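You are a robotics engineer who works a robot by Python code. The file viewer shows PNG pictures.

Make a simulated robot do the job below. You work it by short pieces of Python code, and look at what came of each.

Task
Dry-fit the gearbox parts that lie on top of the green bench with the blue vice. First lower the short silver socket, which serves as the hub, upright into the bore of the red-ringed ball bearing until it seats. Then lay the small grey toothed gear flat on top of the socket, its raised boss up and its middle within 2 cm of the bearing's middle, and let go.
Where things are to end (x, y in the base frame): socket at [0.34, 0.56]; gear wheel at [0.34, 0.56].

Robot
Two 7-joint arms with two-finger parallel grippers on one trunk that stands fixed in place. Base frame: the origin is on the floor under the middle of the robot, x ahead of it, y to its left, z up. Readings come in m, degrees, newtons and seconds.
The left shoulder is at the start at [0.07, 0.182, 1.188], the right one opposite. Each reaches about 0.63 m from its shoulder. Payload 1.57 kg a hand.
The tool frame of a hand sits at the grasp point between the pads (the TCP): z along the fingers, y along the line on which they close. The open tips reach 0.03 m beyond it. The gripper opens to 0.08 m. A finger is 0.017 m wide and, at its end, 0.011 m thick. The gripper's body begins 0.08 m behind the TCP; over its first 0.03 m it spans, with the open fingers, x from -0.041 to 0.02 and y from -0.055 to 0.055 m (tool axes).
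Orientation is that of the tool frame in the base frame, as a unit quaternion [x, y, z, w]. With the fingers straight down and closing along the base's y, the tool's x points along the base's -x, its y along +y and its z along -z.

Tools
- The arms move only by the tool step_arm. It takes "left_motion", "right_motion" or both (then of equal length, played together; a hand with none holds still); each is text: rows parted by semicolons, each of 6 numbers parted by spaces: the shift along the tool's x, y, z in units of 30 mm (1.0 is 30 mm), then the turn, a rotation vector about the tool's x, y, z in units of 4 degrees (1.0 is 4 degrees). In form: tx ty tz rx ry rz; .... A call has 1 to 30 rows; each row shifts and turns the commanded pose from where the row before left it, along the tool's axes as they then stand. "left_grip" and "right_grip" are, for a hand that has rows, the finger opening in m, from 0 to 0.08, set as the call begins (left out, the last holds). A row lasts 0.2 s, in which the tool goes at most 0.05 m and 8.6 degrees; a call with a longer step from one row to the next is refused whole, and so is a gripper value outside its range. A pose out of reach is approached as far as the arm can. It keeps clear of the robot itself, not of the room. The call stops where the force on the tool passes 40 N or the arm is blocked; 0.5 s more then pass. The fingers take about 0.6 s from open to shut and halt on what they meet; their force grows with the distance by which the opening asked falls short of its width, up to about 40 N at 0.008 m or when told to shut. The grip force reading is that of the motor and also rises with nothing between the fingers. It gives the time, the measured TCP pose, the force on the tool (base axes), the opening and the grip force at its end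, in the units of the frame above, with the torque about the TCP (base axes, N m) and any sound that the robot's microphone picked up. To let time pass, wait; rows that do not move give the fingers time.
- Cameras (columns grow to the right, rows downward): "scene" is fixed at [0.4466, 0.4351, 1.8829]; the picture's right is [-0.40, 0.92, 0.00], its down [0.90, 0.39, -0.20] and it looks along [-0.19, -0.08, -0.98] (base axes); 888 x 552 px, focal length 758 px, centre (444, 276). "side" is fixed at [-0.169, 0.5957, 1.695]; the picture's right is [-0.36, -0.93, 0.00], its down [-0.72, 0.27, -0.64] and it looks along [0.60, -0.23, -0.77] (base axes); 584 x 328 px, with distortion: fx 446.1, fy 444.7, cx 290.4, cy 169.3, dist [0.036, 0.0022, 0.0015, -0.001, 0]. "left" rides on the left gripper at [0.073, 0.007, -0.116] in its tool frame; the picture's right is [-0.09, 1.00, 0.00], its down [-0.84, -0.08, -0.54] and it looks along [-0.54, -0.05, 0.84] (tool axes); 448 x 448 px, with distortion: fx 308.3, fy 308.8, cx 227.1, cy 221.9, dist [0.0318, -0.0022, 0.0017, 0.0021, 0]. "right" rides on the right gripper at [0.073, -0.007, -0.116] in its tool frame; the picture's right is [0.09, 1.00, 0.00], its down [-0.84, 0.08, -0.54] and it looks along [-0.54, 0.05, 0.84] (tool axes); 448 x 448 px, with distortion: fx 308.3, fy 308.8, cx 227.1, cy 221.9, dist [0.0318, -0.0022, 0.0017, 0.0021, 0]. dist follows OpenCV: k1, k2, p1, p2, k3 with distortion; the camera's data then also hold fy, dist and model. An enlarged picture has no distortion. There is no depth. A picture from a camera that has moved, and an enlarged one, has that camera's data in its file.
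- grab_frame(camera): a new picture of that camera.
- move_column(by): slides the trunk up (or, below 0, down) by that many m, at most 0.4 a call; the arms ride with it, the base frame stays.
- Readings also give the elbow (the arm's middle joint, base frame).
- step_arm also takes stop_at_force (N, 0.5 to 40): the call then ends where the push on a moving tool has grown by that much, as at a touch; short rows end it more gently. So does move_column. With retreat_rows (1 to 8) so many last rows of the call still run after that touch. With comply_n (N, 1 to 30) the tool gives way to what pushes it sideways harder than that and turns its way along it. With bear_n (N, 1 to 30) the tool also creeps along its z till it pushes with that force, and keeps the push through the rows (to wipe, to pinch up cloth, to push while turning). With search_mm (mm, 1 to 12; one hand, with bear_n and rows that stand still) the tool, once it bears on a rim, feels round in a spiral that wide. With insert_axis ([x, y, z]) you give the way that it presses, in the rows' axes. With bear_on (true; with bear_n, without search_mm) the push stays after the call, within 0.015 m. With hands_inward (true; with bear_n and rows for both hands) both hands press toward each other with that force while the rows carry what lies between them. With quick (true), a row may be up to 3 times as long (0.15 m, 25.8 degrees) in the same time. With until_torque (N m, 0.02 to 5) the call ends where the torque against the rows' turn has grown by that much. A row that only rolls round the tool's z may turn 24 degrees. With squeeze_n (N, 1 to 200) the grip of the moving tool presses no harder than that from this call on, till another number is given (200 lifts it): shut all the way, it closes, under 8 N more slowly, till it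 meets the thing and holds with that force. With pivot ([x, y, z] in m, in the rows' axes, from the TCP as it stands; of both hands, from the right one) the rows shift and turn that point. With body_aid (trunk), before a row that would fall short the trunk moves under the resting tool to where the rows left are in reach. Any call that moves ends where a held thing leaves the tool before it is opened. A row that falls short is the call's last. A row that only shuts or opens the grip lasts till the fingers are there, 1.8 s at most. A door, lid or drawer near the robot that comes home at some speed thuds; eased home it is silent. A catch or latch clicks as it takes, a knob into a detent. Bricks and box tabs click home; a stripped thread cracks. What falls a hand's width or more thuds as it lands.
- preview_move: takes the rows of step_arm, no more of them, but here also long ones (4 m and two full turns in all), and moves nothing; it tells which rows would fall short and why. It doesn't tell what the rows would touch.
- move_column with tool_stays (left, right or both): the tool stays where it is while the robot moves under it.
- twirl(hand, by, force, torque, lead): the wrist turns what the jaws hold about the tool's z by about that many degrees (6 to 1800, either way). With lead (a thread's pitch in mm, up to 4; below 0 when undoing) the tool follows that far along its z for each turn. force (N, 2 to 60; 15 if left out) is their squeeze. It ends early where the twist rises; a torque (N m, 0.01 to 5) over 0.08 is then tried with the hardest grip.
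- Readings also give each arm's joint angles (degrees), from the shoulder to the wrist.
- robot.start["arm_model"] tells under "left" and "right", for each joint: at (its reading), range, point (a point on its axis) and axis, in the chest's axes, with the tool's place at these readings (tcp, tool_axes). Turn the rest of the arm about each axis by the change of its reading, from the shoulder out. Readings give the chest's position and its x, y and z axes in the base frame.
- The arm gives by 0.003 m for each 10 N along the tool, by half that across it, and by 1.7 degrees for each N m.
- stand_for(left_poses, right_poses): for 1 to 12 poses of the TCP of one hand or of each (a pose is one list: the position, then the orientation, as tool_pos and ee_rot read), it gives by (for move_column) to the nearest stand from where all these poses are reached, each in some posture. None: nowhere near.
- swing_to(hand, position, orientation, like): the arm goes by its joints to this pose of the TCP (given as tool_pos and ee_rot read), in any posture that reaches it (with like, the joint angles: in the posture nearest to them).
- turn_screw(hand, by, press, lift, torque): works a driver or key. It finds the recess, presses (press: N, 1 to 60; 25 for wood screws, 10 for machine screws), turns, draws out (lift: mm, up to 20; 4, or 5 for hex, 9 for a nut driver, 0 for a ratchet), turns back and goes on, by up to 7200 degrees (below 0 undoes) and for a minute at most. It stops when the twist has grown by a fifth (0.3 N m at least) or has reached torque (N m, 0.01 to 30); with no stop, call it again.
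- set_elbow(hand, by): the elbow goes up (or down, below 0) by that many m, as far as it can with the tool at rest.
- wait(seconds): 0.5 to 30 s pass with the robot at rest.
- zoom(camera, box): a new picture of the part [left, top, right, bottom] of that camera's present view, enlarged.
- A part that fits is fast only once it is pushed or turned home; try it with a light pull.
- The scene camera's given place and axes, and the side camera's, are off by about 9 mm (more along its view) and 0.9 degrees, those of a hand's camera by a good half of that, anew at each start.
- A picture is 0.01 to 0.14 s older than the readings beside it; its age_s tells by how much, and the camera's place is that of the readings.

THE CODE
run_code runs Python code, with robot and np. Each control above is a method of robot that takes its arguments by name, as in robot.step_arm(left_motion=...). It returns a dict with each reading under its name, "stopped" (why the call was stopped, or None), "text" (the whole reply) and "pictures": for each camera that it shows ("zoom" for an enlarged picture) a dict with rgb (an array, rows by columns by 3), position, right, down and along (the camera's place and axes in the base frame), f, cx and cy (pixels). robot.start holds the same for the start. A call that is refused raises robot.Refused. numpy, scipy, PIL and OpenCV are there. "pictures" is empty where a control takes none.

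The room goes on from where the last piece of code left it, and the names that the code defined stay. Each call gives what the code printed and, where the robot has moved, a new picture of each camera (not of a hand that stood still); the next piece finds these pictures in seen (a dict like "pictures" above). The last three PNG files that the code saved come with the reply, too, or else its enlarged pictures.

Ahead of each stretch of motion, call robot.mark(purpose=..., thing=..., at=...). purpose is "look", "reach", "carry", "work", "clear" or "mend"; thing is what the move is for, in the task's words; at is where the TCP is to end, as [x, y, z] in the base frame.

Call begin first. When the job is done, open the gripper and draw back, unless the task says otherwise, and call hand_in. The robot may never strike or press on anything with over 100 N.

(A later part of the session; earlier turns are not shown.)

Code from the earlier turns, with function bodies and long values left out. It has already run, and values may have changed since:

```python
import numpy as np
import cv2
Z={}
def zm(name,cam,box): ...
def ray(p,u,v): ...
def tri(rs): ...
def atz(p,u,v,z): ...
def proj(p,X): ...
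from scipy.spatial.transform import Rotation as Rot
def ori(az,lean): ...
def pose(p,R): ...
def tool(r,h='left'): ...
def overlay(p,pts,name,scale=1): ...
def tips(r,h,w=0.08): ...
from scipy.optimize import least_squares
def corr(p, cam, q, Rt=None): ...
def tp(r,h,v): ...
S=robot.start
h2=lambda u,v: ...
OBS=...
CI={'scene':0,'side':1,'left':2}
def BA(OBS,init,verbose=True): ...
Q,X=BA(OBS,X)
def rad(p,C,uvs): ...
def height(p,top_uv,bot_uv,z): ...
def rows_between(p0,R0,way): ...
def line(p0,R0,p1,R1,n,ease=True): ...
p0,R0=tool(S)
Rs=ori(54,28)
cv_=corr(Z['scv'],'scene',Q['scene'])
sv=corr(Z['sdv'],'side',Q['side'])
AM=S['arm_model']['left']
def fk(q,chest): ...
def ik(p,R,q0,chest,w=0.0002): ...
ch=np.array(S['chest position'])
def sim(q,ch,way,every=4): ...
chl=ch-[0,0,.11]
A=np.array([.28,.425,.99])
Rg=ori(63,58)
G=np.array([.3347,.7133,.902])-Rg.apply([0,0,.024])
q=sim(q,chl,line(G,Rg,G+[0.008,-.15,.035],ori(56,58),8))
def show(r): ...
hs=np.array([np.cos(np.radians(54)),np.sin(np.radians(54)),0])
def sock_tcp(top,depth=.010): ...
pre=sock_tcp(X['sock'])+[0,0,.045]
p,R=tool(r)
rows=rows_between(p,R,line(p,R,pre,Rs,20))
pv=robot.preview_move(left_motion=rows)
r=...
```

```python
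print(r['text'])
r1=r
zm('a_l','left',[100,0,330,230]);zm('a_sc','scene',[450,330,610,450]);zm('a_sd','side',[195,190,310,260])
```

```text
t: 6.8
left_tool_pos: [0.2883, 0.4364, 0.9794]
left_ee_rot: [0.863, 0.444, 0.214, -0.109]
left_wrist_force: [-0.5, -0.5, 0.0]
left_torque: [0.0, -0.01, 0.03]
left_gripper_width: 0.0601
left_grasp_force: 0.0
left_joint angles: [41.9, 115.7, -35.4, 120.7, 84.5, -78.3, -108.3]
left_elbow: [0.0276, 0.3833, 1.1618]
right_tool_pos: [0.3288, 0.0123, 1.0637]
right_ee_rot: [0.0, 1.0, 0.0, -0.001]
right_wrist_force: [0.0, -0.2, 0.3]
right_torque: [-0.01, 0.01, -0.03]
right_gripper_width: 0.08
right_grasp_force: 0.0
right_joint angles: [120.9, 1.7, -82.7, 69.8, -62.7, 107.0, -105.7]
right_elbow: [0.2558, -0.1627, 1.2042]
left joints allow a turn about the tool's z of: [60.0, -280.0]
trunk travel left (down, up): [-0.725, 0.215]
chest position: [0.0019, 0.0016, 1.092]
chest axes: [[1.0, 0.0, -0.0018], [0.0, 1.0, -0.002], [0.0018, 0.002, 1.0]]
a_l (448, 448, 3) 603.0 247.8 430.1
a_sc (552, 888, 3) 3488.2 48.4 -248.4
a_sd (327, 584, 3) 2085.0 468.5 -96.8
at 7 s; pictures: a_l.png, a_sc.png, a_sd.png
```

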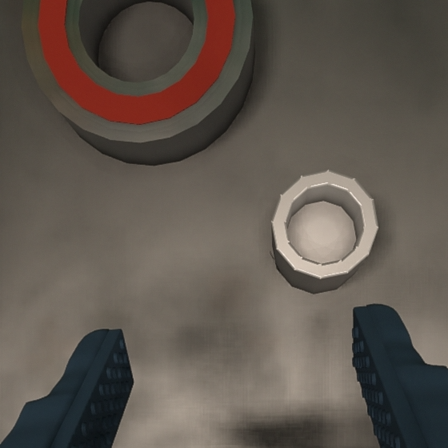

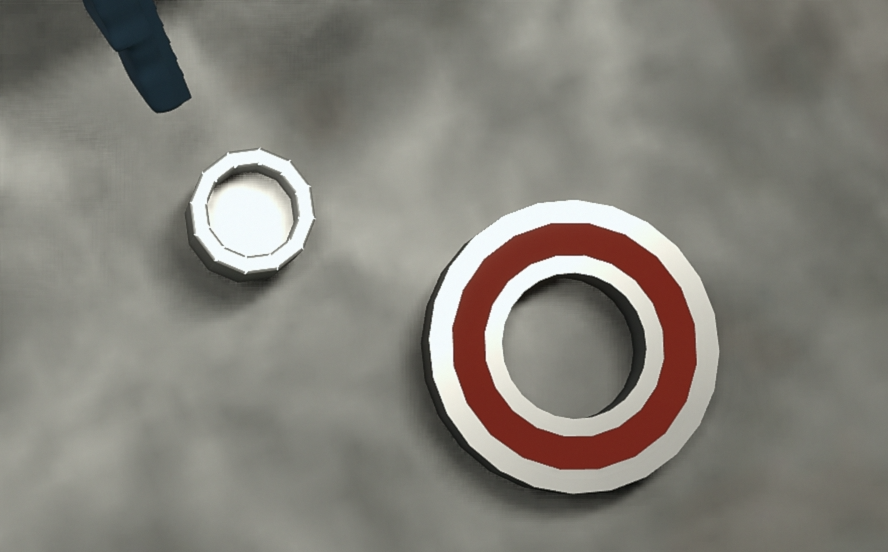

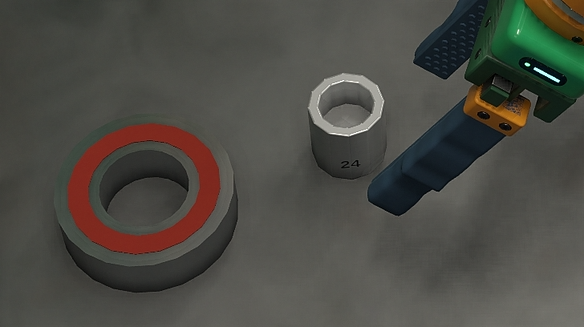

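```python
def undist_pic(p):
    K=np.array([[p['f'],0,p['cx']],[0,p['fy'],p['cy']],[0,0,1]])
    o={k:v for k,v in p.items() if k not in('dist','model')};o['rgb']=cv2.undistort(p['rgb'],K,np.array(p['dist']));return o
def red_fit(p,cam,z,verbose=True):
    pc=corr(p,cam,Q[cam]);im=p['rgb'].astype(float)
    red=im[...,0]-(im[...,1]+im[...,2])/2
    thr=np.percentile(red[red>35],50)/2
    up=cv2.resize(red,None,fx=4,fy=4,interpolation=cv2.INTER_LINEAR)
    cs,_=cv2.findContours((up>thr).astype(np.uint8),cv2.RETR_LIST,cv2.CHAIN_APPROX_NONE)
    uv=np.concatenate([c[:,0] for c in cs if len(c)>100])[::4];uv=(uv+.5)/4-.5
    H,W=red.shape;uv=uv[(uv[:,0]>2)&(uv[:,0]<W-3)&(uv[:,1]>2)&(uv[:,1]<H-3)]
    P=np.array([atz(pc,u,v,z) for u,v in uv])[:,:2]
    P=P[np.linalg.norm(P-X['bear'][:2],axis=1)<.042]
    def f(x):
        d=np.linalg.norm(P-x[:2],axis=1);return np.where(abs(d-x[2])<abs(d-x[3]),d-x[2],d-x[3])
    s=least_squares(f,[*X['bear'][:2],.025,.0335],loss='cauchy',f_scale=.0004)
    if verbose: print(cam,s.x.round(4),np.median(abs(s.fun)).round(5))
    return proj(pc,[*s.x[:2],z]),s.x
for n,c in (('a_l','left'),('a_sc','scene'),('a_sd','side'),('l0','left')):
    uv,_=red_fit(Z[n],c,X['bear'][2]);print(n,np.round(uv,1))
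    if n=='a_l': OBS.append(('left',Z[n],'bear',uv,2))
OBS+=[('left',Z['a_l'],'sock2',(325.5,224.5),1.5),('scene',Z['a_sc'],'sock2',(252.5,211),1.5),('side',Z['a_sd'],'sock2',(346,103.5),1.5),
 ('left',Z['a_l'],tp(r1,'left',[.0085,-.03,.03]),(121,330),1.5),('left',Z['a_l'],tp(r1,'left',[-.0085,-.03,.03]),(133,382),1.5),('left',Z['a_l'],tp(r1,'left',[.0085,.03,.03]),(353,308),1.5),
 ('scene',Z['a_sc'],tp(r1,'left',[.0085,.03,.03]),(191,97),4)]
X['sock2']=np.array([.34,.465,.913])
Q,X=BA(OBS,X)
```

```text
left [0.3423 0.5607 0.0246 0.0338] 9e-05
a_l [135.3  20.5]
scene [0.3425 0.5615 0.0251 0.0339] 9e-05
a_sc [574. 345.]
side [0.3441 0.5616 0.0248 0.034 ] 9e-05
a_sd [143.5 186.7]
left [0.3444 0.5615 0.0248 0.034 ] 9e-05
l0 [338. 214.]
scene [7.7 0.3 1.5] [0.69 0.23 0.27]
side [-0.5  1.3 -5.6] [-0.02 -0.16  0.07]
left [2.8 5.1 2.3] [ 0.2  -0.26 -0.12]
sock [0.2932 0.4441 0.9142] [0.6 0.6 2. ]
bear [0.3413 0.5604 0.9001] [0.7 0.9 1.9]
gear [0.3333 0.7113 0.9091] [1.  1.5 2.6]
sock2 [0.3436 0.4637 0.9142] [0.6 0.5 2.1]
[-0.5 -3.8  0.1 -1.1 -0.1 -2.  -0.2 -0.5  1.3  0.  -1.  -0.5 -0.9  0.7
  1.   0.4 -0.6 -0.4  0.1  0.2 -0.8  0.2  1.6  0.7 -0.6 -0.9 -1.1 -0.2
  0.1  0.8  0.2 -0.8 -0.1 -1.5  0.2 -0.3  0.1  0.5 -0.4  1.1 -0.3 -0.2
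 -0.4 -0.  -0.2 -0.2 -0.1 -0.2 -0.1 -0.   0.2  0.1  0.8  1.2  1.2  4.4
 -0.7  2.4  0.7 -1.1]
at 7 s; pictures: none, as the robot has not moved
```

```python
for rr,p in ((S,Z['lf']),(S,S['pictures']['left']),(r1,Z['a_l']),(r1,r1['pictures']['left'])):
    t,R=tool(rr);print(R.inv().apply(p['position']-t).round(4),R.inv().apply(p['right']).round(4),R.inv().apply(p['along']).round(4))
_,t,R=fk(r1['left_joint angles'],np.array(r1['chest position']));print(t,tool(r1)[0],np.degrees((R*tool(r1)[1].inv()).as_rotvec()),np.degrees((Rs*tool(r1)[1].inv()).as_rotvec()))
print(Z['a_l'].keys(),Z['a_l'].get('fy'),Z['lf'].get('fy'))
for o in OBS[:4]+OBS[-4:-1]:
    print(np.round(proj(corr(o[1],'left',Q['left']),o[2]),1),o[3])
```

```text
Traceback (most recent call last):
  File "code14", line 2, in <module>
    for rr,p in ((S,Z['lf']),(S,S['pictures']['left']),(r1,Z['a_l']),(r1,r1['pictures']['left'])):
                                                                         ~~~~~~~~~~~~~~^^^^^^^^
KeyError: 'left'
at 7 s; pictures: none, as the robot has not moved
```

```python
for rr,p in ((S,Z['lf']),(S,S['pictures']['left']),(r1,Z['a_l'])):
    t,R=tool(rr);print(R.inv().apply(p['position']-t).round(4),R.inv().apply(p['right']).round(4),R.inv().apply(p['along']).round(4))
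_,t,R=fk(r1['left_joint angles'],np.array(r1['chest position']));print(t,tool(r1)[0],np.degrees((R*tool(r1)[1].inv()).as_rotvec()),np.degrees((Rs*tool(r1)[1].inv()).as_rotvec()))
for o in OBS[:4]+OBS[-4:-1]:
    print(np.round(proj(corr(o[1],'left',Q['left']),o[2]),1),o[3])
```

```text
[ 0.0727  0.0068 -0.1165] [-8.94e-02  9.96e-01 -7.00e-04] [-0.5416 -0.048   0.8393]
[ 0.0727  0.0068 -0.1165] [-8.94e-02  9.96e-01 -7.00e-04] [-0.5416 -0.048   0.8393]
[ 0.0741  0.007  -0.1165] [-0.0937  0.9957 -0.002 ] [-0.5376 -0.0491  0.8417]
[0.2868923  0.43468396 0.98364002] [0.2883 0.4364 0.9794] [ 0.22944305 -0.34764506 -0.07490832] [ 0.22769011 -0.03002832 -0.42310935]
[ 77.  123.6] (77.75, 129.25)
[ 90.4 176.1] (90.25, 177.75)
[360.7  99.8] (360.75, 102.75)
[358.4 155. ] (358.75, 155.75)
[122.2 331.8] (121, 330)
[134.8 388.6] (133, 382)
[351.9 311.6] (353, 308)
at 7 s; pictures: none, as the robot has not moved
```

```python
mr=np.array([-.0915,.9958,-.001]);ma=np.array([-.540,-.049,.840]);md=np.cross(ma,mr)
Mm=Rot.from_matrix(np.c_[mr,md,ma]);mp=np.array([.0734,.007,-.1163])
def tool_from_cam(p):
    R=Rot.from_matrix(np.c_[p['right'],p['down'],p['along']])*Mm.inv();return p['position']-R.apply(mp),R
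def tpc(p,v):
    t,R=tool_from_cam(p);return t+R.apply(v)
for i,v in enumerate([[.0085,-.04,.03],[-.0085,-.04,.03],[.0085,.04,.03],[-.0085,.04,.03]]):
    o=OBS[i];OBS[i]=(o[0],o[1],tpc(o[1],v),o[3],o[4])
for i,v in zip((-4,-3,-2),[[.0085,-.03,.03],[-.0085,-.03,.03],[.0085,.03,.03]]):
    o=OBS[i];OBS[i]=(o[0],o[1],tpc(o[1],v),o[3],o[4])
OBS=[(o if not(o[1] is Z['l0'] and isinstance(o[2],str) and o[2]=='bear') else ('left',Z['l0'],'bear',(338,214),2)) for o in OBS]
OBS=[(o[:4]+(2.5,) if o[0]=='left' and isinstance(o[2],str) else o) for o in OBS]
Q,X=BA(OBS,X)
t,R=tool_from_cam(Z['a_l']);print(t,np.degrees((R*Rs.inv()).as_rotvec()))
# socket facet directions
cs_=corr(Z['a_sc'],'scene',Q['scene'])
for uv in [(260,149),(290,161),(311,186),(315,218),(303,248),(277,269),(246,272),(215,261),(195,236),(191,204),(203,174),(228,154)]:
    d=atz(cs_,*uv,X['sock2'][2])-X['sock2'];print(round(np.linalg.norm(d),4),round(np.degrees(np.arctan2(d[1],d[0]))%30,1),end=' | ')
```

```text
scene [7.2 0.9 1.4] [0.73 0.27 0.33]
side [-0.5  1.7 -5.5] [ 0.01 -0.17  0.1 ]
left [2.3 5.4 2.3] [ 0.3  -0.13 -0.11]
sock [0.2929 0.4442 0.9145] [0.6 0.6 2. ]
bear [0.3416 0.5603 0.9006] [0.7 1.  2. ]
gear [0.3335 0.7113 0.9094] [1.  1.6 2.7]
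sock2 [0.3436 0.4637 0.9146] [0.6 0.6 2.2]
[-0.2 -1.3  0.4  1.3 -0.2  0.2 -0.3  1.5  1.3  0.1 -1.  -0.5 -0.8  0.8
  1.   0.4 -0.7 -0.5  0.1  0.1 -0.8  0.1  1.6  0.7 -0.7 -0.8 -1.2 -0.1
  0.4  0.4  0.3 -0.3 -0.4 -0.7 -0.1  0.1  0.1  0.  -0.2 -0.6 -0.4 -0.2
 -0.5 -0.   0.  -0.5 -0.1 -0.2  0.   0.   0.3  0.   0.5 -1.7  0.8  1.7
 -0.5 -0.2  0.7 -1.1]
[0.2888174  0.43715695 0.97984804] [-0.1013534  -0.06700808  0.27640281]
0.0173 15.5 | 0.0174 15.7 | 0.0177 16.1 | 0.0173 16.8 | 0.0171 16.8 | 0.0171 15.5 | 0.0168 16.3 | 0.0172 15.6 | 0.0173 16.4 | 0.0171 16.6 | 0.017 16.2 | 0.017 15.9 |
at 7 s; pictures: none, as the robot has not moved
```

```python
def bez(pts,R0,R1,n,ease=.5,rot_end=1.0):
    pts=[np.array(p,float) for p in pts];w=(R0.inv()*R1).as_rotvec();o=[]
    from math import comb
    m=len(pts)-1
    for i in range(1,n+1):
        s=i/n;s=(1-ease)*s+ease*s*s*(3-2*s)
        o.append((sum(comb(m,k)*s**k*(1-s)**(m-k)*pts[k] for k in range(m+1)),R0*Rot.from_rotvec(w*min(1,s/rot_end))))
    return o
def go(p,R,way,**kw):
    rows=rows_between(p,R,way)
    pv=robot.preview_move(left_motion=rows)
    if not pv['text'].startswith('every'): print('PREVIEW',pv['text']);return None
    r=robot.step_arm(left_motion=rows,**kw);show(r)
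    if 'sound' in r['text']: print(r['text'])
    return r
pc,Rc=np.array([.2886,.4368,.9796]),Rs
Rs=ori(61,28);hs=np.array([np.cos(np.radians(61)),np.sin(np.radians(61)),0])
g=sock_tcp(X['sock2']);print(g)
print(robot.stand_for(left_poses=[pose(g,Rs),pose(sock_tcp([*X['bear'][:2],.9146]),Rs),pose(sock_tcp([*X['bear'][:2],.9146+.04]),Rs)])['text'])
pre=g+[0,0,.022]
robot.mark(purpose='reach',thing='short silver socket',at=[float(v) for v in g])
r=go(pc,Rc,bez([pc,pre+[0,0,.02],pre],Rc,Rs,6));r2=r
zm('b_l','left',[100,0,350,250]);
```

```text
[0.33948443 0.45618788 0.93512405]
by: 0.0
t 8.3 stopped None
  left_tool_pos [0.338, 0.457, 0.9568]
  left_ee_rot [0.835, 0.494, 0.21, -0.121]
  left_wrist_force [-0.2, 0.2, 0.7]
  left_torque [0.02, 0.0, -0.04]
  left_gripper_width 0.0601
  left_grasp_force 0.0
  left_joint angles [30.2, 87.2, -13.7, 104.8, 64.1, -98.5, -108.8]
  left_elbow [0.0968, 0.3999, 1.0823]
  chest position [0.0021, 0.0026, 1.0877]
b_l (448, 448, 3) 555.6 228.1 395.9
at 8 s; pictures: scene, left, side, b_l.png
```

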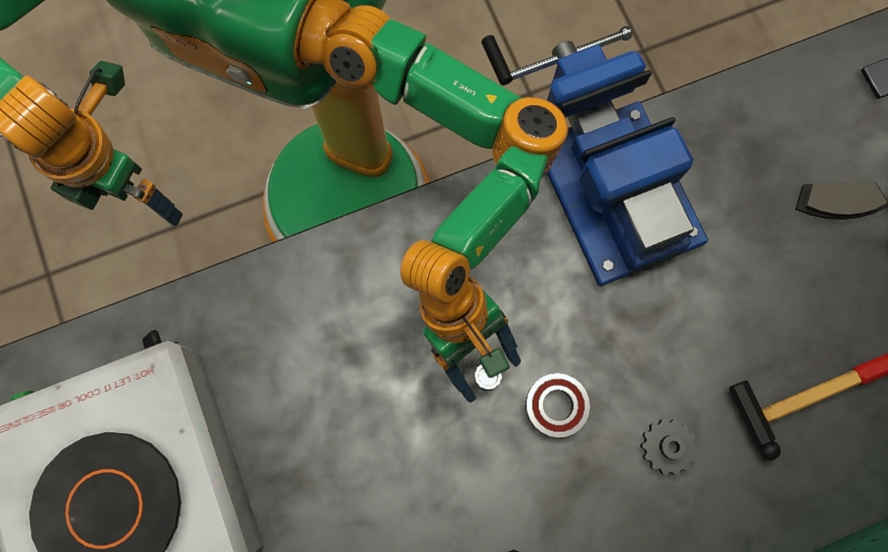

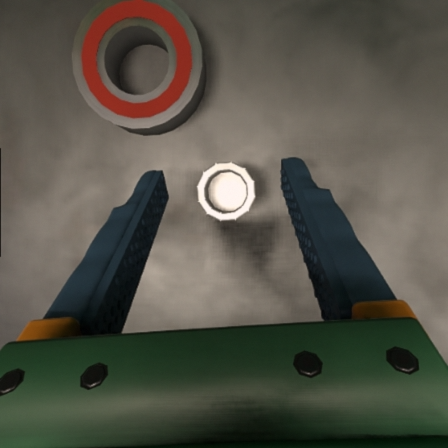

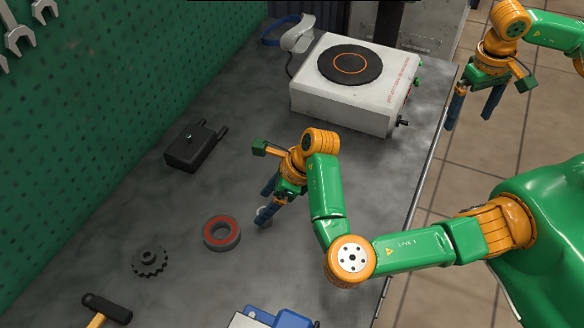

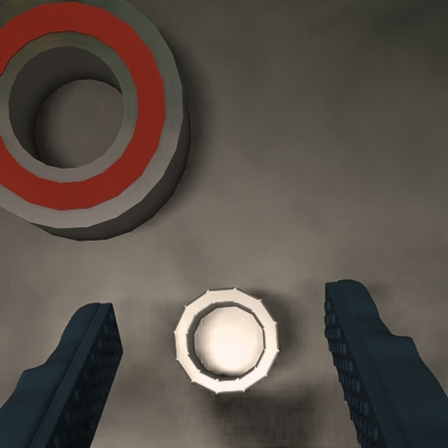

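```python
uv,_=red_fit(Z['b_l'],'left',X['bear'][2]);OBS.append(('left',Z['b_l'],'bear',uv,2.5))
OBS+=[('left',Z['b_l'],'sock2',(227,341),2.5)]
Q,X=BA(OBS,X)
t,R=tool_from_cam(Z['b_l']);print(t,np.degrees((R*Rs.inv()).as_rotvec()),tool(r2)[0],np.degrees((tool(r2)[1]*Rs.inv()).as_rotvec()))
print(atz(corr(Z['b_l'],'left',Q['left']),227,341,X['sock2'][2]))
ch=np.array(r2['chest position'])
print('replay');sim(np.array(r1['left_joint angles']),ch,bez([pc,pre+[0,0,.02],pre],Rc,Rs,6),2)
q=np.array(r2['left_joint angles']);print('ahead')
gb=sock_tcp([*X['bear'][:2],.9146])
q=sim(q,ch,line(pre,Rs,g,Rs,3));q=sim(q,ch,bez([g,g+[0,0,.06],gb+[0,0,.06],gb+[0,0,.03]],Rs,Rs,10),2);q=sim(q,ch,line(gb+[0,0,.03],Rs,gb,Rs,3))
q=sim(q,ch,bez([gb,gb+[0,0,.07],G+[0,0,.07],G],Rs,Rg,14),2)
q=sim(q,ch,line(G+[0,0,.035],Rg,G+[0.008,-.15,.035],ori(56,58),8),2)
```

```text
left [0.3418 0.5594 0.0244 0.0335] 9e-05
scene [7.5 0.1 1.2] [0.66 0.24 0.35]
side [-0.4  1.4 -5.8] [-0.02 -0.18  0.09]
left [2.4 5.4 2.3] [ 0.3  -0.17 -0.08]
sock [0.2932 0.4442 0.9138] [0.6 0.6 1.8]
bear [0.3419 0.5604 0.8998] [0.5 0.8 1.7]
gear [0.3339 0.7116 0.9084] [0.9 1.4 2.3]
sock2 [0.344  0.4637 0.9137] [0.5 0.5 1.9]
[-0.2 -1.2  0.4  1.3 -0.2  0.1 -0.3  1.5  1.3  0.  -1.  -0.5 -0.8  0.8
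  1.   0.4 -0.6 -0.5  0.1  0.1 -0.8  0.   1.6  0.7 -0.6 -0.7 -1.2 -0.
  0.4  0.4  0.3 -0.3 -0.4 -0.6 -0.1 -0.   0.2  0.1 -0.3 -0.7 -0.4 -0.2
 -0.5 -0.   0.4 -0.2  0.2 -0.3 -0.1  0.3  0.2  0.1  0.5 -1.7  0.9  1.8
 -0.5 -0.3  0.8 -1.4 -0.2 -0.6 -0.7  0.3]
[0.33983734 0.45680431 0.95650863] [-0.00533928 -0.24407458  0.25407813] [0.338  0.457  0.9568] [-0.10549818 -0.29585637  0.14124773]
[0.34462572 0.46362581 0.91373051]
replay
[0.314 0.447 0.977] [  34.  105.  -25.  112.   79.  -85. -109.] elbow [0.06  0.395 1.14 ] 0.0
[0.335 0.454 0.967] [  33.   89.  -16.  105.   67.  -98. -111.] elbow [0.093 0.401 1.093] 0.0
[0.339 0.456 0.957] [  34.   86.  -17.  103.   63.  -99. -110.] elbow [0.1   0.4   1.081] 0.0
ahead
[0.339 0.456 0.935] [  26.   89.  -17.  105.   64.  -92. -106.] elbow [0.094 0.401 1.088] 0.0
[0.339 0.462 0.958] [  32.   86.  -15.  102.   63.  -99. -112.] elbow [0.1   0.4   1.081] 0.0
[0.339 0.487 0.979] [  40.   83.  -14.   94.   59. -103. -122.] elbow [0.108 0.398 1.077] 0.0
[0.338 0.522 0.985] [  46.   80.  -16.   82.   55. -102. -133.] elbow [0.116 0.397 1.074] 0.0
[0.338 0.547 0.977] [  48.   79.  -17.   74.   52.  -98. -140.] elbow [0.12  0.395 1.072] 0.0
[0.338 0.553 0.965] [  45.   80.  -16.   73.   54.  -94. -140.] elbow [0.117 0.396 1.071] 0.0
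[0.338 0.553 0.935] [  33.   84.  -17.   75.   60.  -85. -134.] elbow [0.104 0.399 1.074] 0.0
[0.337 0.557 0.953] [  32.   86.  -16.   77.   60.  -84. -133.] elbow [0.099 0.4   1.082] 0.0
[0.336 0.574 0.971] [  32.   89.  -16.   77.   60.  -81. -133.] elbow [0.094 0.401 1.091] 0.0
[0.333 0.605 0.978] [  31.   91.  -18.   72.   59.  -73. -136.] elbow [0.09  0.401 1.097] 0.0
[0.33  0.643 0.973] [  29.   90.  -20.   64.   58.  -61. -139.] elbow [0.091 0.401 1.093] 0.0
[0.327 0.674 0.956] [  27.   87.  -22.   56.   56.  -50. -141.] elbow [0.097 0.4   1.081] 0.0
[0.326 0.691 0.934] [  23.   84.  -24.   51.   52.  -39. -137.] elbow [0.1   0.399 1.069] 0.0
[0.325 0.695 0.915] [  18.   83.  -25.   50.   47.  -33. -128.] elbow [0.1   0.398 1.06 ] 0.0
[0.327 0.665 0.95 ] [  16.  100.  -40.   70.   49.  -34. -107.] elbow [0.08  0.4   1.116] 0.0
[0.329 0.62  0.95 ] [ 21. 107. -48.  89.  39. -39. -89.] elbow [0.066 0.396 1.14 ] 0.0
[0.332 0.576 0.95 ] [ 24. 111. -51. 103.  34. -46. -80.] elbow [0.057 0.392 1.151] 0.0
[0.333 0.545 0.95 ] [ 25. 112. -51. 112.  31. -52. -76.] elbow [0.054 0.391 1.155] 0.0
at 8 s; pictures: none, as the robot has not moved
```

```python
def rays(p,uv):
    d=p['along']+np.outer((uv[:,0]-p['cx'])/p['f'],p['right'])+np.outer((uv[:,1]-p['cy'])/p.get('fy',p['f']),p['down']);return d
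def atzs(p,uv,z):
    d=rays(p,uv);return p['position']+d*((z-p['position'][2])/d[:,2])[:,None]
def red_pts(p,cam,n=120):
    pc=corr(p,cam,Q[cam]);im=p['rgb'].astype(float)
    red=im[...,0]-(im[...,1]+im[...,2])/2
    thr=np.percentile(red[red>35],50)/2
    up=cv2.resize(red,None,fx=4,fy=4,interpolation=cv2.INTER_LINEAR)
    cs,_=cv2.findContours((up>thr).astype(np.uint8),cv2.RETR_LIST,cv2.CHAIN_APPROX_NONE)
    uv=np.concatenate([c[:,0] for c in cs if len(c)>100])[::4];uv=(uv+.5)/4-.5
    H,W=red.shape;uv=uv[(uv[:,0]>2)&(uv[:,0]<W-3)&(uv[:,1]>2)&(uv[:,1]<H-3)]
    _,x=red_fit(p,cam,X['bear'][2],False)
    d=np.linalg.norm(atzs(pc,uv,X['bear'][2])[:,:2]-x[:2],axis=1)
    k=(abs(d-x[2])<.0005)|(abs(d-x[3])<.0005);uv=uv[k];sg=np.where(d[k]>.029,1,-1)
    i=np.linspace(0,len(uv)-1,n).astype(int);return uv[i],sg[i]
RING=[(c,Z[n],*red_pts(Z[n],c)) for n,c in (('a_l','left'),('a_sc','scene'),('a_sd','side'),('l0','left'),('b_l','left'),('s1','scene'),('sd_b','side'))]
def BA2(OBS,RING,init,verbose=True):
    names=list(init);nP=3*len(names)
    lp=[];
    for o in OBS+RING:
        if o[0]=='left' and not any(np.allclose(o[1]['position'],a) for a in lp): lp.append(o[1]['position'])
    def li(p): return [np.allclose(p['position'],a) for a in lp].index(True)
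    OB=[o for o in OBS if not(isinstance(o[2],str) and o[2]=='bear')]
    oi=[li(o[1]) if o[0]=='left' and isinstance(o[2],str) else None for o in OB];ri=[li(o[1]) if o[0]=='left' else None for o in RING]
    b0=18+nP;b1=b0+1+len(RING)
    def cam(x,c,p,i):
        q=x[6*CI[c]:6*CI[c]+6]
        if i is not None: q=q+x[b1+6*i:b1+6*i+6]
        return corr(p,c,q)
    def res(x):
        r=[]
        for (c,p,Xp,uv,s),i in zip(OB,oi):
            if isinstance(Xp,str): j=18+3*names.index(Xp);Xp=x[j:j+3];s=min(s,1.5)
            r+=list((np.array(proj(cam(x,c,p,i),Xp))-uv)/s)
        j=18+3*names.index('bear');B=x[j:j+3]
        for k,((c,p,uv,sg),i) in enumerate(zip(RING,ri)):
            d=np.linalg.norm(atzs(cam(x,c,p,i),uv,B[2])[:,:2]-B[:2],axis=1)
            r+=list((d-x[b0]-sg*x[b0+1+k])/.0006)
        for c,i in CI.items():
            k=.55 if c=='left' else 1
            r+=list(x[6*i:6*i+3]/(k*np.array([.005,.005,.008])))+list(x[6*i+3:6*i+6]/(k*np.radians(.55)))
        for i in range(len(lp)): r+=list(x[b1+6*i:b1+6*i+3]/.0004)+list(x[b1+6*i+3:b1+6*i+6]/np.radians(.12))
        return np.array(r)
    x0=np.r_[np.concatenate([Q[c] for c in CI]),np.concatenate([init[n] for n in names]),.0294,[.0045]*len(RING),np.zeros(6*len(lp))]
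    s=least_squares(res,x0,x_scale=.01)
    sg=np.sqrt(np.diag(np.linalg.inv(s.jac.T@s.jac)))
    Qn={c:s.x[6*i:6*i+6] for c,i in CI.items()};Xn={n:s.x[18+3*i:21+3*i] for i,n in enumerate(names)}
    if verbose:
        for c in Qn: print(c,(Qn[c][:3]*1000).round(1),np.degrees(Qn[c][3:]).round(2))
        for i,n in enumerate(names): print(n,Xn[n].round(4),(sg[18+3*i:21+3*i]*1000).round(1))
        print('rmid',s.x[b0].round(5),s.fun[:2*len(OB)].round(1))
    return Qn,Xn
Q,X=BA2(OBS,RING,X)
```

```text
scene [ 7.5 -2.   3.3] [0.49 0.26 0.33]
side [-0.2  1.2 -6.7] [-0.07 -0.19 -0.02]
left [2.5 5.5 1.9] [ 0.29 -0.19 -0.  ]
sock [0.2932 0.4443 0.9121] [0.5 0.5 1.4]
bear [0.342  0.5605 0.8997] [0.5 0.6 1.1]
gear [0.3339 0.7122 0.9061] [0.8 1.  1.6]
sock2 [0.3443 0.4639 0.9121] [0.5 0.5 1.4]
rmid 0.02929 [ 0.  -1.2  0.6  1.3 -0.6 -0.  -0.5  1.2  1.2 -0.5 -1.1 -0.9 -1.   0.4
  0.9  0.5 -0.7 -0.2  0.   0.5 -0.9 -0.1  1.3  0.4 -1.2 -1.1 -1.8 -0.4
  0.1 -0.1 -0.4 -0.2 -0.5 -0.2 -0.4 -0.2 -0.7 -0.  -0.4 -0.2 -0.6  0.3
 -0.3 -0.1  0.6 -1.6  1.   1.7 -0.8 -0.4  0.6 -1.7 -0.5  0.3]
at 8 s; pictures: none, as the robot has not moved
```

```python
pc=np.array([.3391,.4569,.9566]);Rc=Rs
g=sock_tcp([.3444,.4638,.912]);print(g)
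robot.mark(purpose='reach',thing='short silver socket',at=[float(v) for v in g])
r=go(pc,Rc,line(pc,Rc,g,Rs,3))
if r['stopped'] is None and np.linalg.norm(r['left_wrist_force'])<3:
    r=robot.step_arm(left_motion='0 0 0 0 0 0',left_grip=0.0,squeeze_n=25);show(r);r3=r
    zm('c_l','left',[60,0,340,280]);zm('c_sd','side',[195,180,310,255])
```

```text
[0.34024077 0.45629656 0.93247894]
t 9.3 stopped None
  left_tool_pos [0.3406, 0.4552, 0.9332]
  left_ee_rot [0.835, 0.494, 0.211, -0.122]
  left_wrist_force [1.1, -0.7, -0.5]
  left_torque [-0.03, -0.03, -0.05]
  left_gripper_width 0.0601
  left_grasp_force 0.0
  left_joint angles [25.1, 90.1, -17.1, 106.0, 64.8, -90.6, -104.7]
  left_elbow [0.0909, 0.4002, 1.0897]
  chest position [0.0022, 0.0027, 1.0877]
t 10.8 stopped None
  left_tool_pos [0.3405, 0.4555, 0.933]
  left_ee_rot [0.835, 0.495, 0.207, -0.121]
  left_wrist_force [-1.3, 0.0, -0.3]
  left_torque [-0.01, -0.02, -0.01]
  left_gripper_width 0.0332
  left_grasp_force 23.4
  left_joint angles [25.3, 89.5, -16.7, 105.5, 64.8, -91.4, -105.3]
  left_elbow [0.0913, 0.3998, 1.0892]
  chest position [0.0024, 0.0029, 1.0876]
c_l (448, 448, 3) 496.8 267.4 353.7
c_sd (327, 584, 3) 1944.8 456.6 -46.6
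at 11 s; pictures: scene, left, side, c_l.png, c_sd.png
```

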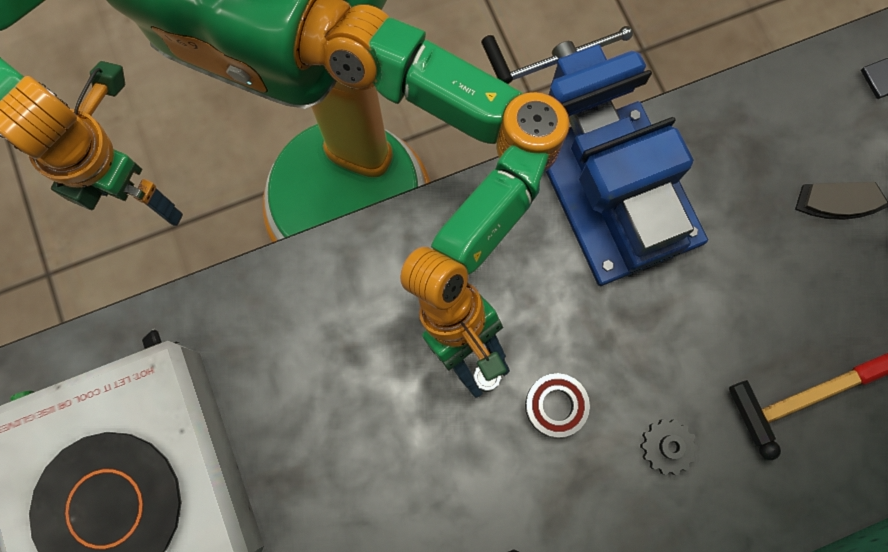

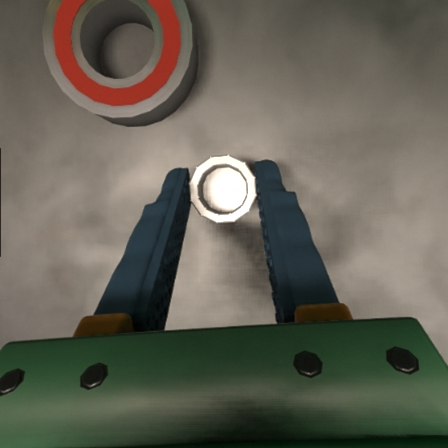

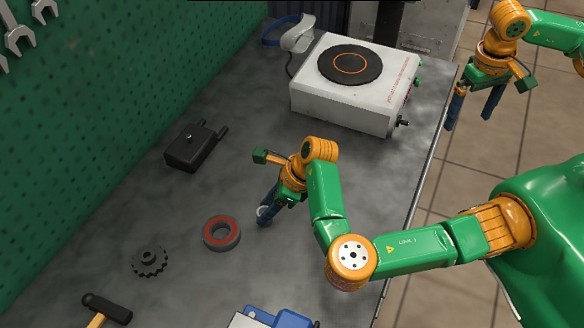

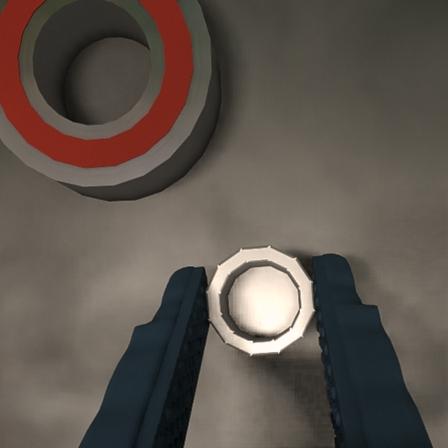

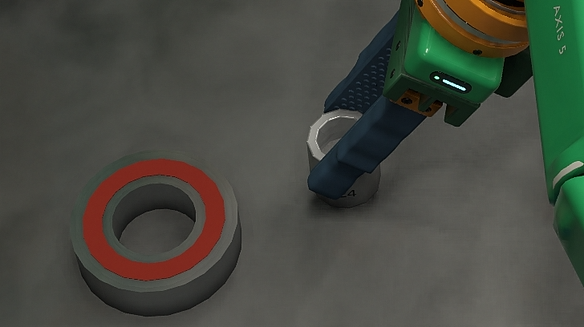

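```python
cl=corr(Z['c_l'],'left',Q['left'])
sk=atz(cl,261.5,300.5,.912);_,xb=red_fit(Z['c_l'],'left',.8995)
print(sk,tool_from_cam(Z['c_l'])[0])
dl=np.r_[.5*(xb[:2]+X['bear'][:2])-sk[:2],0];print(dl)
gb=g+dl
hov=gb+[0,0,.031]
robot.mark(purpose='carry',thing='short silver socket',at=[float(v) for v in gb])
way=bez([g,g+[0,0,.05],g+[0,0,.05],gb+[0,0,.05],hov],Rs,Rs,12,ease=.7)
for w in way: print((w[0]-g).round(3),end='')
r=go(g,Rs,way);r4=r
zm('d_l','left',[120,80,330,290]);zm('d_sd','side',[185,185,275,260]);zm('d_sc','scene',[510,360,610,450])
```

```text
left [0.3421 0.5607 0.0245 0.0337] 8e-05
[0.34621319 0.46378413 0.912     ] [0.3415248  0.45611154 0.93239031]
[-0.00419049  0.09681316  0.        ]
[-0.     0.     0.007][-0.     0.     0.017][-0.     0.002  0.028][-0.     0.007  0.037][-0.001  0.016  0.043][-0.001  0.03   0.046][-0.002  0.048  0.046][-0.003  0.066  0.045][-0.004  0.082  0.042][-0.004  0.092  0.038][-0.004  0.096  0.034][-0.004  0.097  0.031]t 13.7 stopped None
  left_tool_pos [0.3363, 0.5522, 0.9638]
  left_ee_rot [0.836, 0.493, 0.209, -0.123]
  left_wrist_force [-0.8, 0.1, -0.8]
  left_torque [0.01, 0.02, 0.01]
  left_gripper_width 0.0332
  left_grasp_force 23.0
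  left_joint angles [40.9, 81.7, -14.1, 75.1, 55.7, -93.9, -137.9]
  left_elbow [0.1122, 0.3962, 1.0739]
  chest position [0.0024, 0.0028, 1.0871]
d_l (448, 448, 3) 660.0 228.9 302.4
d_sd (327, 584, 3) 1944.8 554.5 -68.3
d_sc (552, 888, 3) 4650.9 -267.5 -515.2
at 14 s; pictures: scene, left, side, d_l.png, d_sd.png, d_sc.png
```

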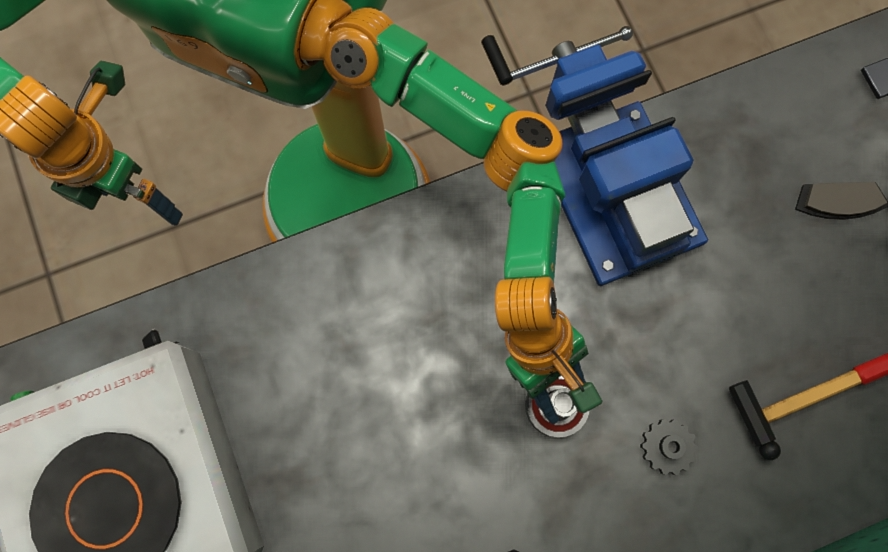

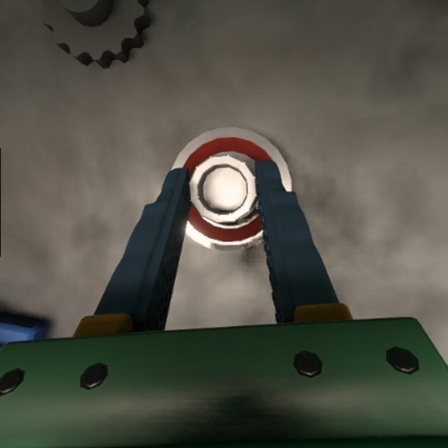

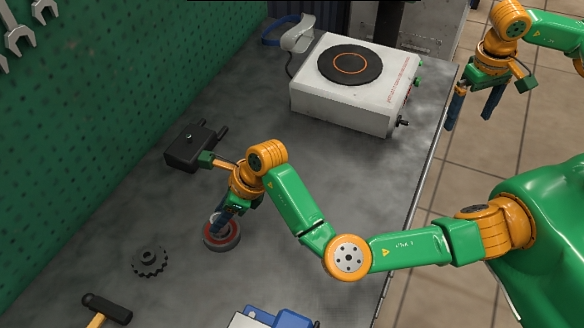

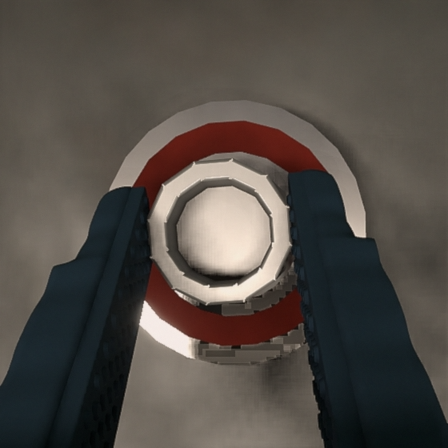

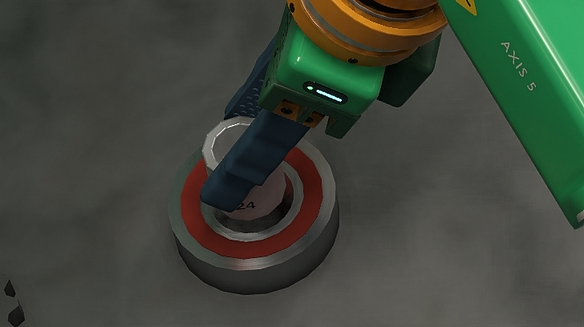

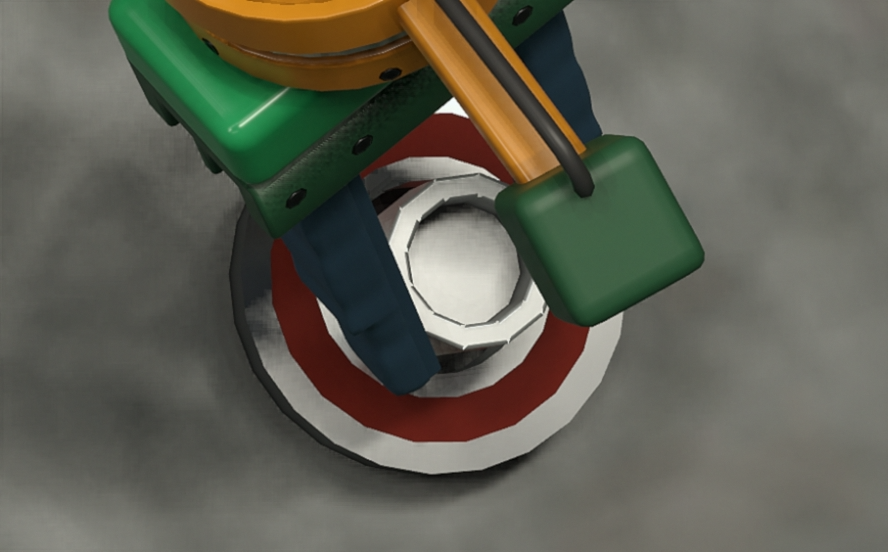

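```python
cl=corr(Z['d_l'],'left',Q['left'])
zt=.912+.031
sk=atz(cl,220.5,231,zt);print('sock hand',sk)
def circ(P):
    s=least_squares(lambda x:np.linalg.norm(P[:,:2]-x[:2],axis=1)-x[2],[*P[:,:2].mean(0),.03]);return s.x.round(4),abs(s.fun).max().round(4)
print(circ(atzs(cl,np.array([(232,100),(170,116),(135,145),(112,187),(300,116),(340,150),(362,200),(365,235),(160,341),(195,360),(140,320)],float),.8995)))
_=red_fit(Z['d_l'],'left',.8995)
cs_=corr(Z['d_sc'],'scene',Q['scene'])
print('sock scene',circ(atzs(cs_,np.array([(432,182),(400,208),(433,335),(465,348),(509,343),(476,174),(540,316)],float),zt)));_=red_fit(Z['d_sc'],'scene',.8995)
print(tool_from_cam(Z['d_l'])[0])
```

```text
sock hand [0.34107262 0.56036084 0.943     ]
(array([0.3424, 0.5598, 0.0396]), np.float64(0.0007))
left [0.3421 0.5599 0.0247 0.0337] 0.00014
sock scene (array([0.3404, 0.5612, 0.0172]), np.float64(0.0004))
scene [0.342  0.5605 0.025  0.0339] 0.00015
[0.33638324 0.55238846 0.96356073]
at 14 s; pictures: none, as the robot has not moved
```

```python
c=np.array([.0012,-.0005,0])
zs=[.003,.007,.012,.017,.022,.026,.0285,.030,.0312,.0324,.0336]
way=[(hov+c*min(1,(i+1)/1.5)-[0,0,z],Rs) for i,z in enumerate(zs)]
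robot.mark(purpose='carry',thing='short silver socket',at=[float(v) for v in gb+c])
r=go(hov,Rs,way,stop_at_force=4);r5=r
zm('e_l','left',[100,60,350,310]);zm('e_sd','side',[185,185,275,260]);zm('e_sc','scene',[510,360,610,450])
```

```text
t 16.4 stopped stopped in row 11 (left hand): the force on the tool changed by as much as was asked; the commanded pose now lies on the row's line, as far along as the tool got
  left_tool_pos [0.3376, 0.5527, 0.9342]
  left_ee_rot [0.835, 0.494, 0.208, -0.122]
  left_wrist_force [-0.1, -0.1, 0.2]
  left_torque [0.03, 0.01, 0.0]
  left_gripper_width 0.0332
  left_grasp_force 23.4
  left_joint angles [29.0, 85.1, -14.3, 76.5, 61.5, -84.0, -132.8]
  left_elbow [0.0996, 0.3996, 1.077]
  chest position [0.0018, 0.0021, 1.087]
e_l (448, 448, 3) 555.4 228.2 289.8
e_sd (327, 584, 3) 1944.8 554.5 -68.3
e_sc (552, 888, 3) 4650.9 -267.5 -515.2
at 16 s; pictures: scene, left, side, e_l.png, e_sd.png, e_sc.png
```

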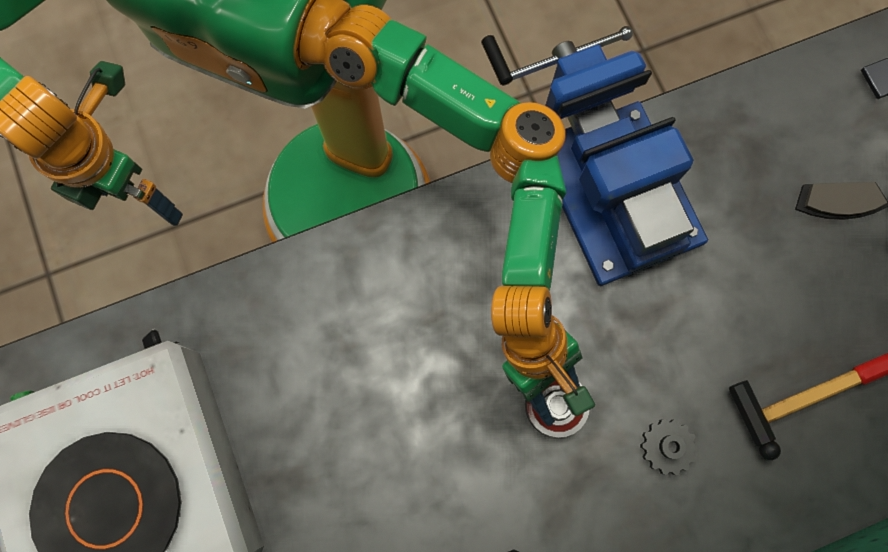

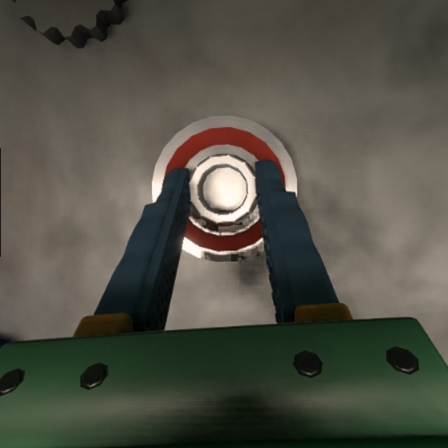

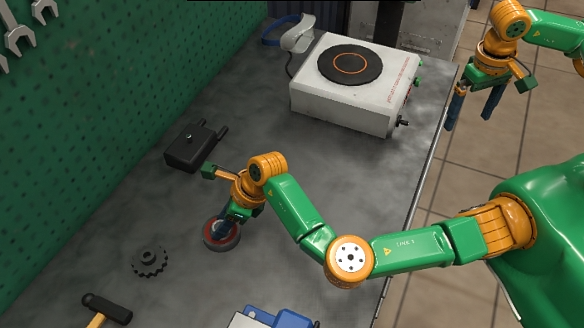

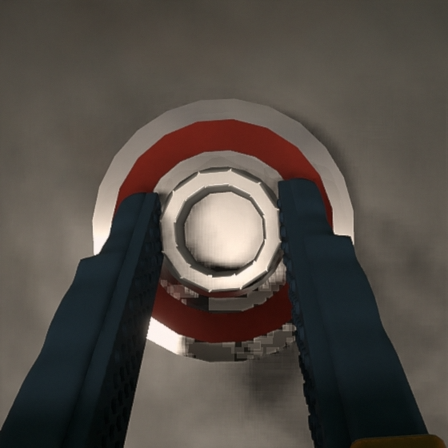

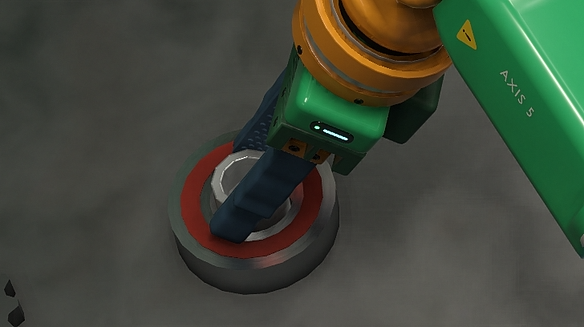

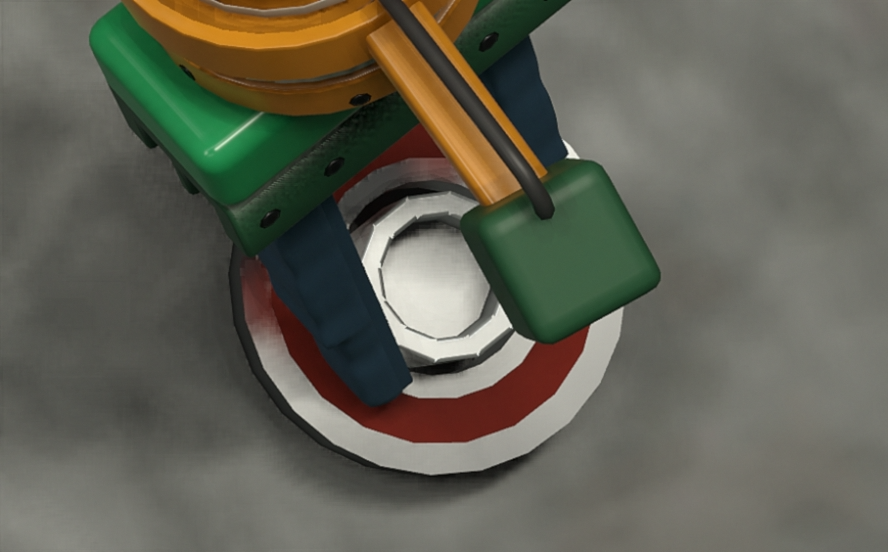

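```python
azg=63.5;Rg=ori(azg,57);hg=np.array([np.cos(np.radians(azg)),np.sin(np.radians(azg)),0])
def gear_tcp(top,R=Rg,h=hg,depth=.0122): return np.array(top)-[0,0,depth]+.003*h-R.apply([-.0085,0,.03])
G=gear_tcp([*X['gear'][:2],.9045]);preg=G+[0,0,.028]-.010*hg
pc=(tool(r5)[0]+tool_from_cam(Z['e_l'])[0])/2;print(pc,G,preg)
way=bez([pc,pc+[0,0,.055],pc+[0,.02,.06],preg+[0,-.03,.03],preg],Rs,Rg,13,ease=.6)
# keep the first rows a pure lift, then lean
w=(Rs.inv()*Rg).as_rotvec()
sm=lambda s:np.clip(s,0,1)**2*(3-2*np.clip(s,0,1))
way=[(p,Rs*Rot.from_rotvec(w*sm((i+1-1.5)/11))) for i,(p,_) in enumerate(way)]
for p,R in way: print((p+R.apply([-.0085,0,.03])).round(3),end='')
print()
q=sim(np.array(r5['left_joint angles']),np.array(r5['chest position']),way+line(preg,Rg,G,Rg,3),2)
print(robot.preview_move(left_motion=rows_between(pc,Rs,way+line(preg,Rg,G,Rg,3)+line(G,Rg,G+[0,0,.05],Rg,3)))['text'])
```

```text
[0.33787388 0.55225625 0.93397327] [0.32605902 0.69653523 0.91576787] [0.32159705 0.68758588 0.94376787]
[0.341 0.558 0.912][0.341 0.559 0.923][0.341 0.563 0.933][0.341 0.57  0.942][0.341 0.581 0.949][0.34  0.597 0.952][0.338 0.616 0.952][0.336 0.637 0.949][0.334 0.658 0.944][0.332 0.676 0.938][0.331 0.691 0.931][0.331 0.7   0.925][0.331 0.706 0.92 ]
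[0.338 0.554 0.953] [  39.   81.  -15.   73.   56.  -91. -138.] elbow [0.112 0.397 1.07 ] 0.0
[0.337 0.563 0.972] [  40.   83.  -15.   75.   54.  -90. -138.] elbow [0.108 0.398 1.076] 0.0
[0.334 0.586 0.981] [  34.   91.  -20.   77.   60.  -77. -133.] elbow [0.088 0.4   1.097] 0.0
[0.329 0.623 0.976] [  32.   98.  -32.   75.   61.  -60. -127.] elbow [0.076 0.4   1.113] 0.0
[0.324 0.659 0.962] [  30.   97.  -40.   68.   57.  -45. -123.] elbow [0.078 0.4   1.108] 0.0
[0.322 0.682 0.949] [  29.   93.  -41.   61.   53.  -37. -122.] elbow [0.086 0.401 1.093] 0.0
[0.323 0.69  0.935] [  30.   89.  -40.   55.   52.  -35. -126.] elbow [0.094 0.4   1.08 ] 0.0
[0.326 0.697 0.916] [  32.   83.  -39.   47.   50.  -33. -131.] elbow [0.106 0.397 1.062] 0.0
every row is in reach
at 16 s; pictures: scene, side
```

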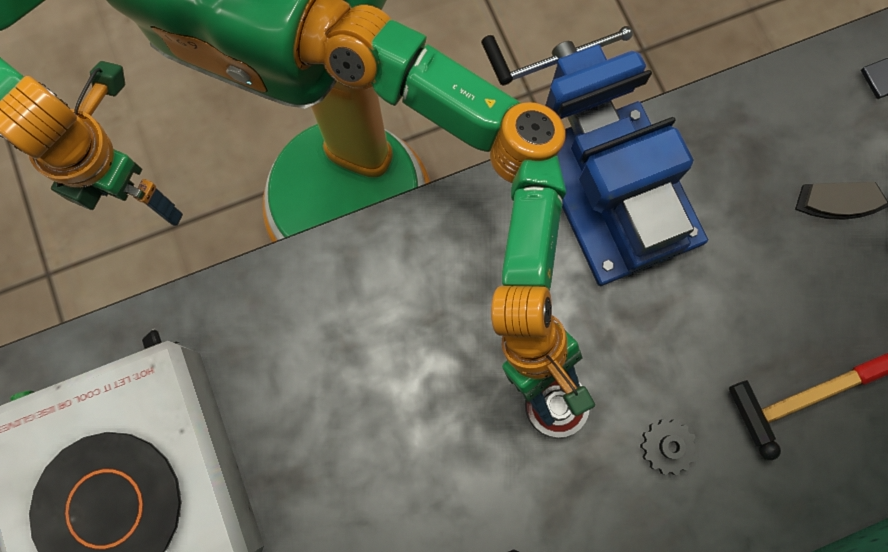

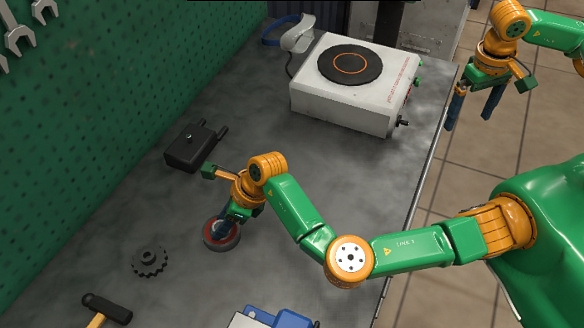

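```python
robot.mark(purpose='clear',thing='short silver socket',at=[float(v) for v in pc])
r=robot.step_arm(left_motion='0 0 0 0 0 0',left_grip=0.055);show(r)
if r['left_gripper_width']>0.05:
    robot.mark(purpose='reach',thing='small grey toothed gear',at=[float(v) for v in G])
    r=go(pc,Rs,way);r6=r
    zm('f_l','left',[110,80,340,310]);zm('f_sd','side',[115,195,255,290]);zm('f_sc','scene',[520,360,720,490])
```

```text
t 17.0 stopped None
  left_tool_pos [0.3376, 0.5523, 0.9342]
  left_ee_rot [0.836, 0.493, 0.208, -0.122]
  left_wrist_force [-0.2, 0.1, 0.6]
  left_torque [0.03, 0.02, 0.05]
  left_gripper_width 0.055
  left_grasp_force 0.0
  left_joint angles [29.0, 85.1, -14.4, 76.7, 61.4, -84.3, -132.6]
  left_elbow [0.0996, 0.3996, 1.077]
  chest position [0.0018, 0.0024, 1.0871]
t 20.2 stopped None
  left_tool_pos [0.3205, 0.6883, 0.9423]
  left_ee_rot [0.747, 0.462, 0.408, -0.25]
  left_wrist_force [0.3, 0.6, -0.6]
  left_torque [0.04, -0.04, 0.03]
  left_gripper_width 0.055
  left_grasp_force 0.0
  left_joint angles [25.1, 93.7, -40.5, 59.8, 53.3, -34.8, -120.5]
  left_elbow [0.0885, 0.4024, 1.0948]
  chest position [0.0014, 0.0023, 1.0884]
f_l (448, 448, 3) 603.0 228.5 276.2
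f_sd (327, 584, 3) 1536.5 652.6 -87.9
f_sc (552, 888, 3) 3219.9 -303.3 -356.7
at 20 s; pictures: scene, left, side, f_l.png, f_sd.png, f_sc.png
```

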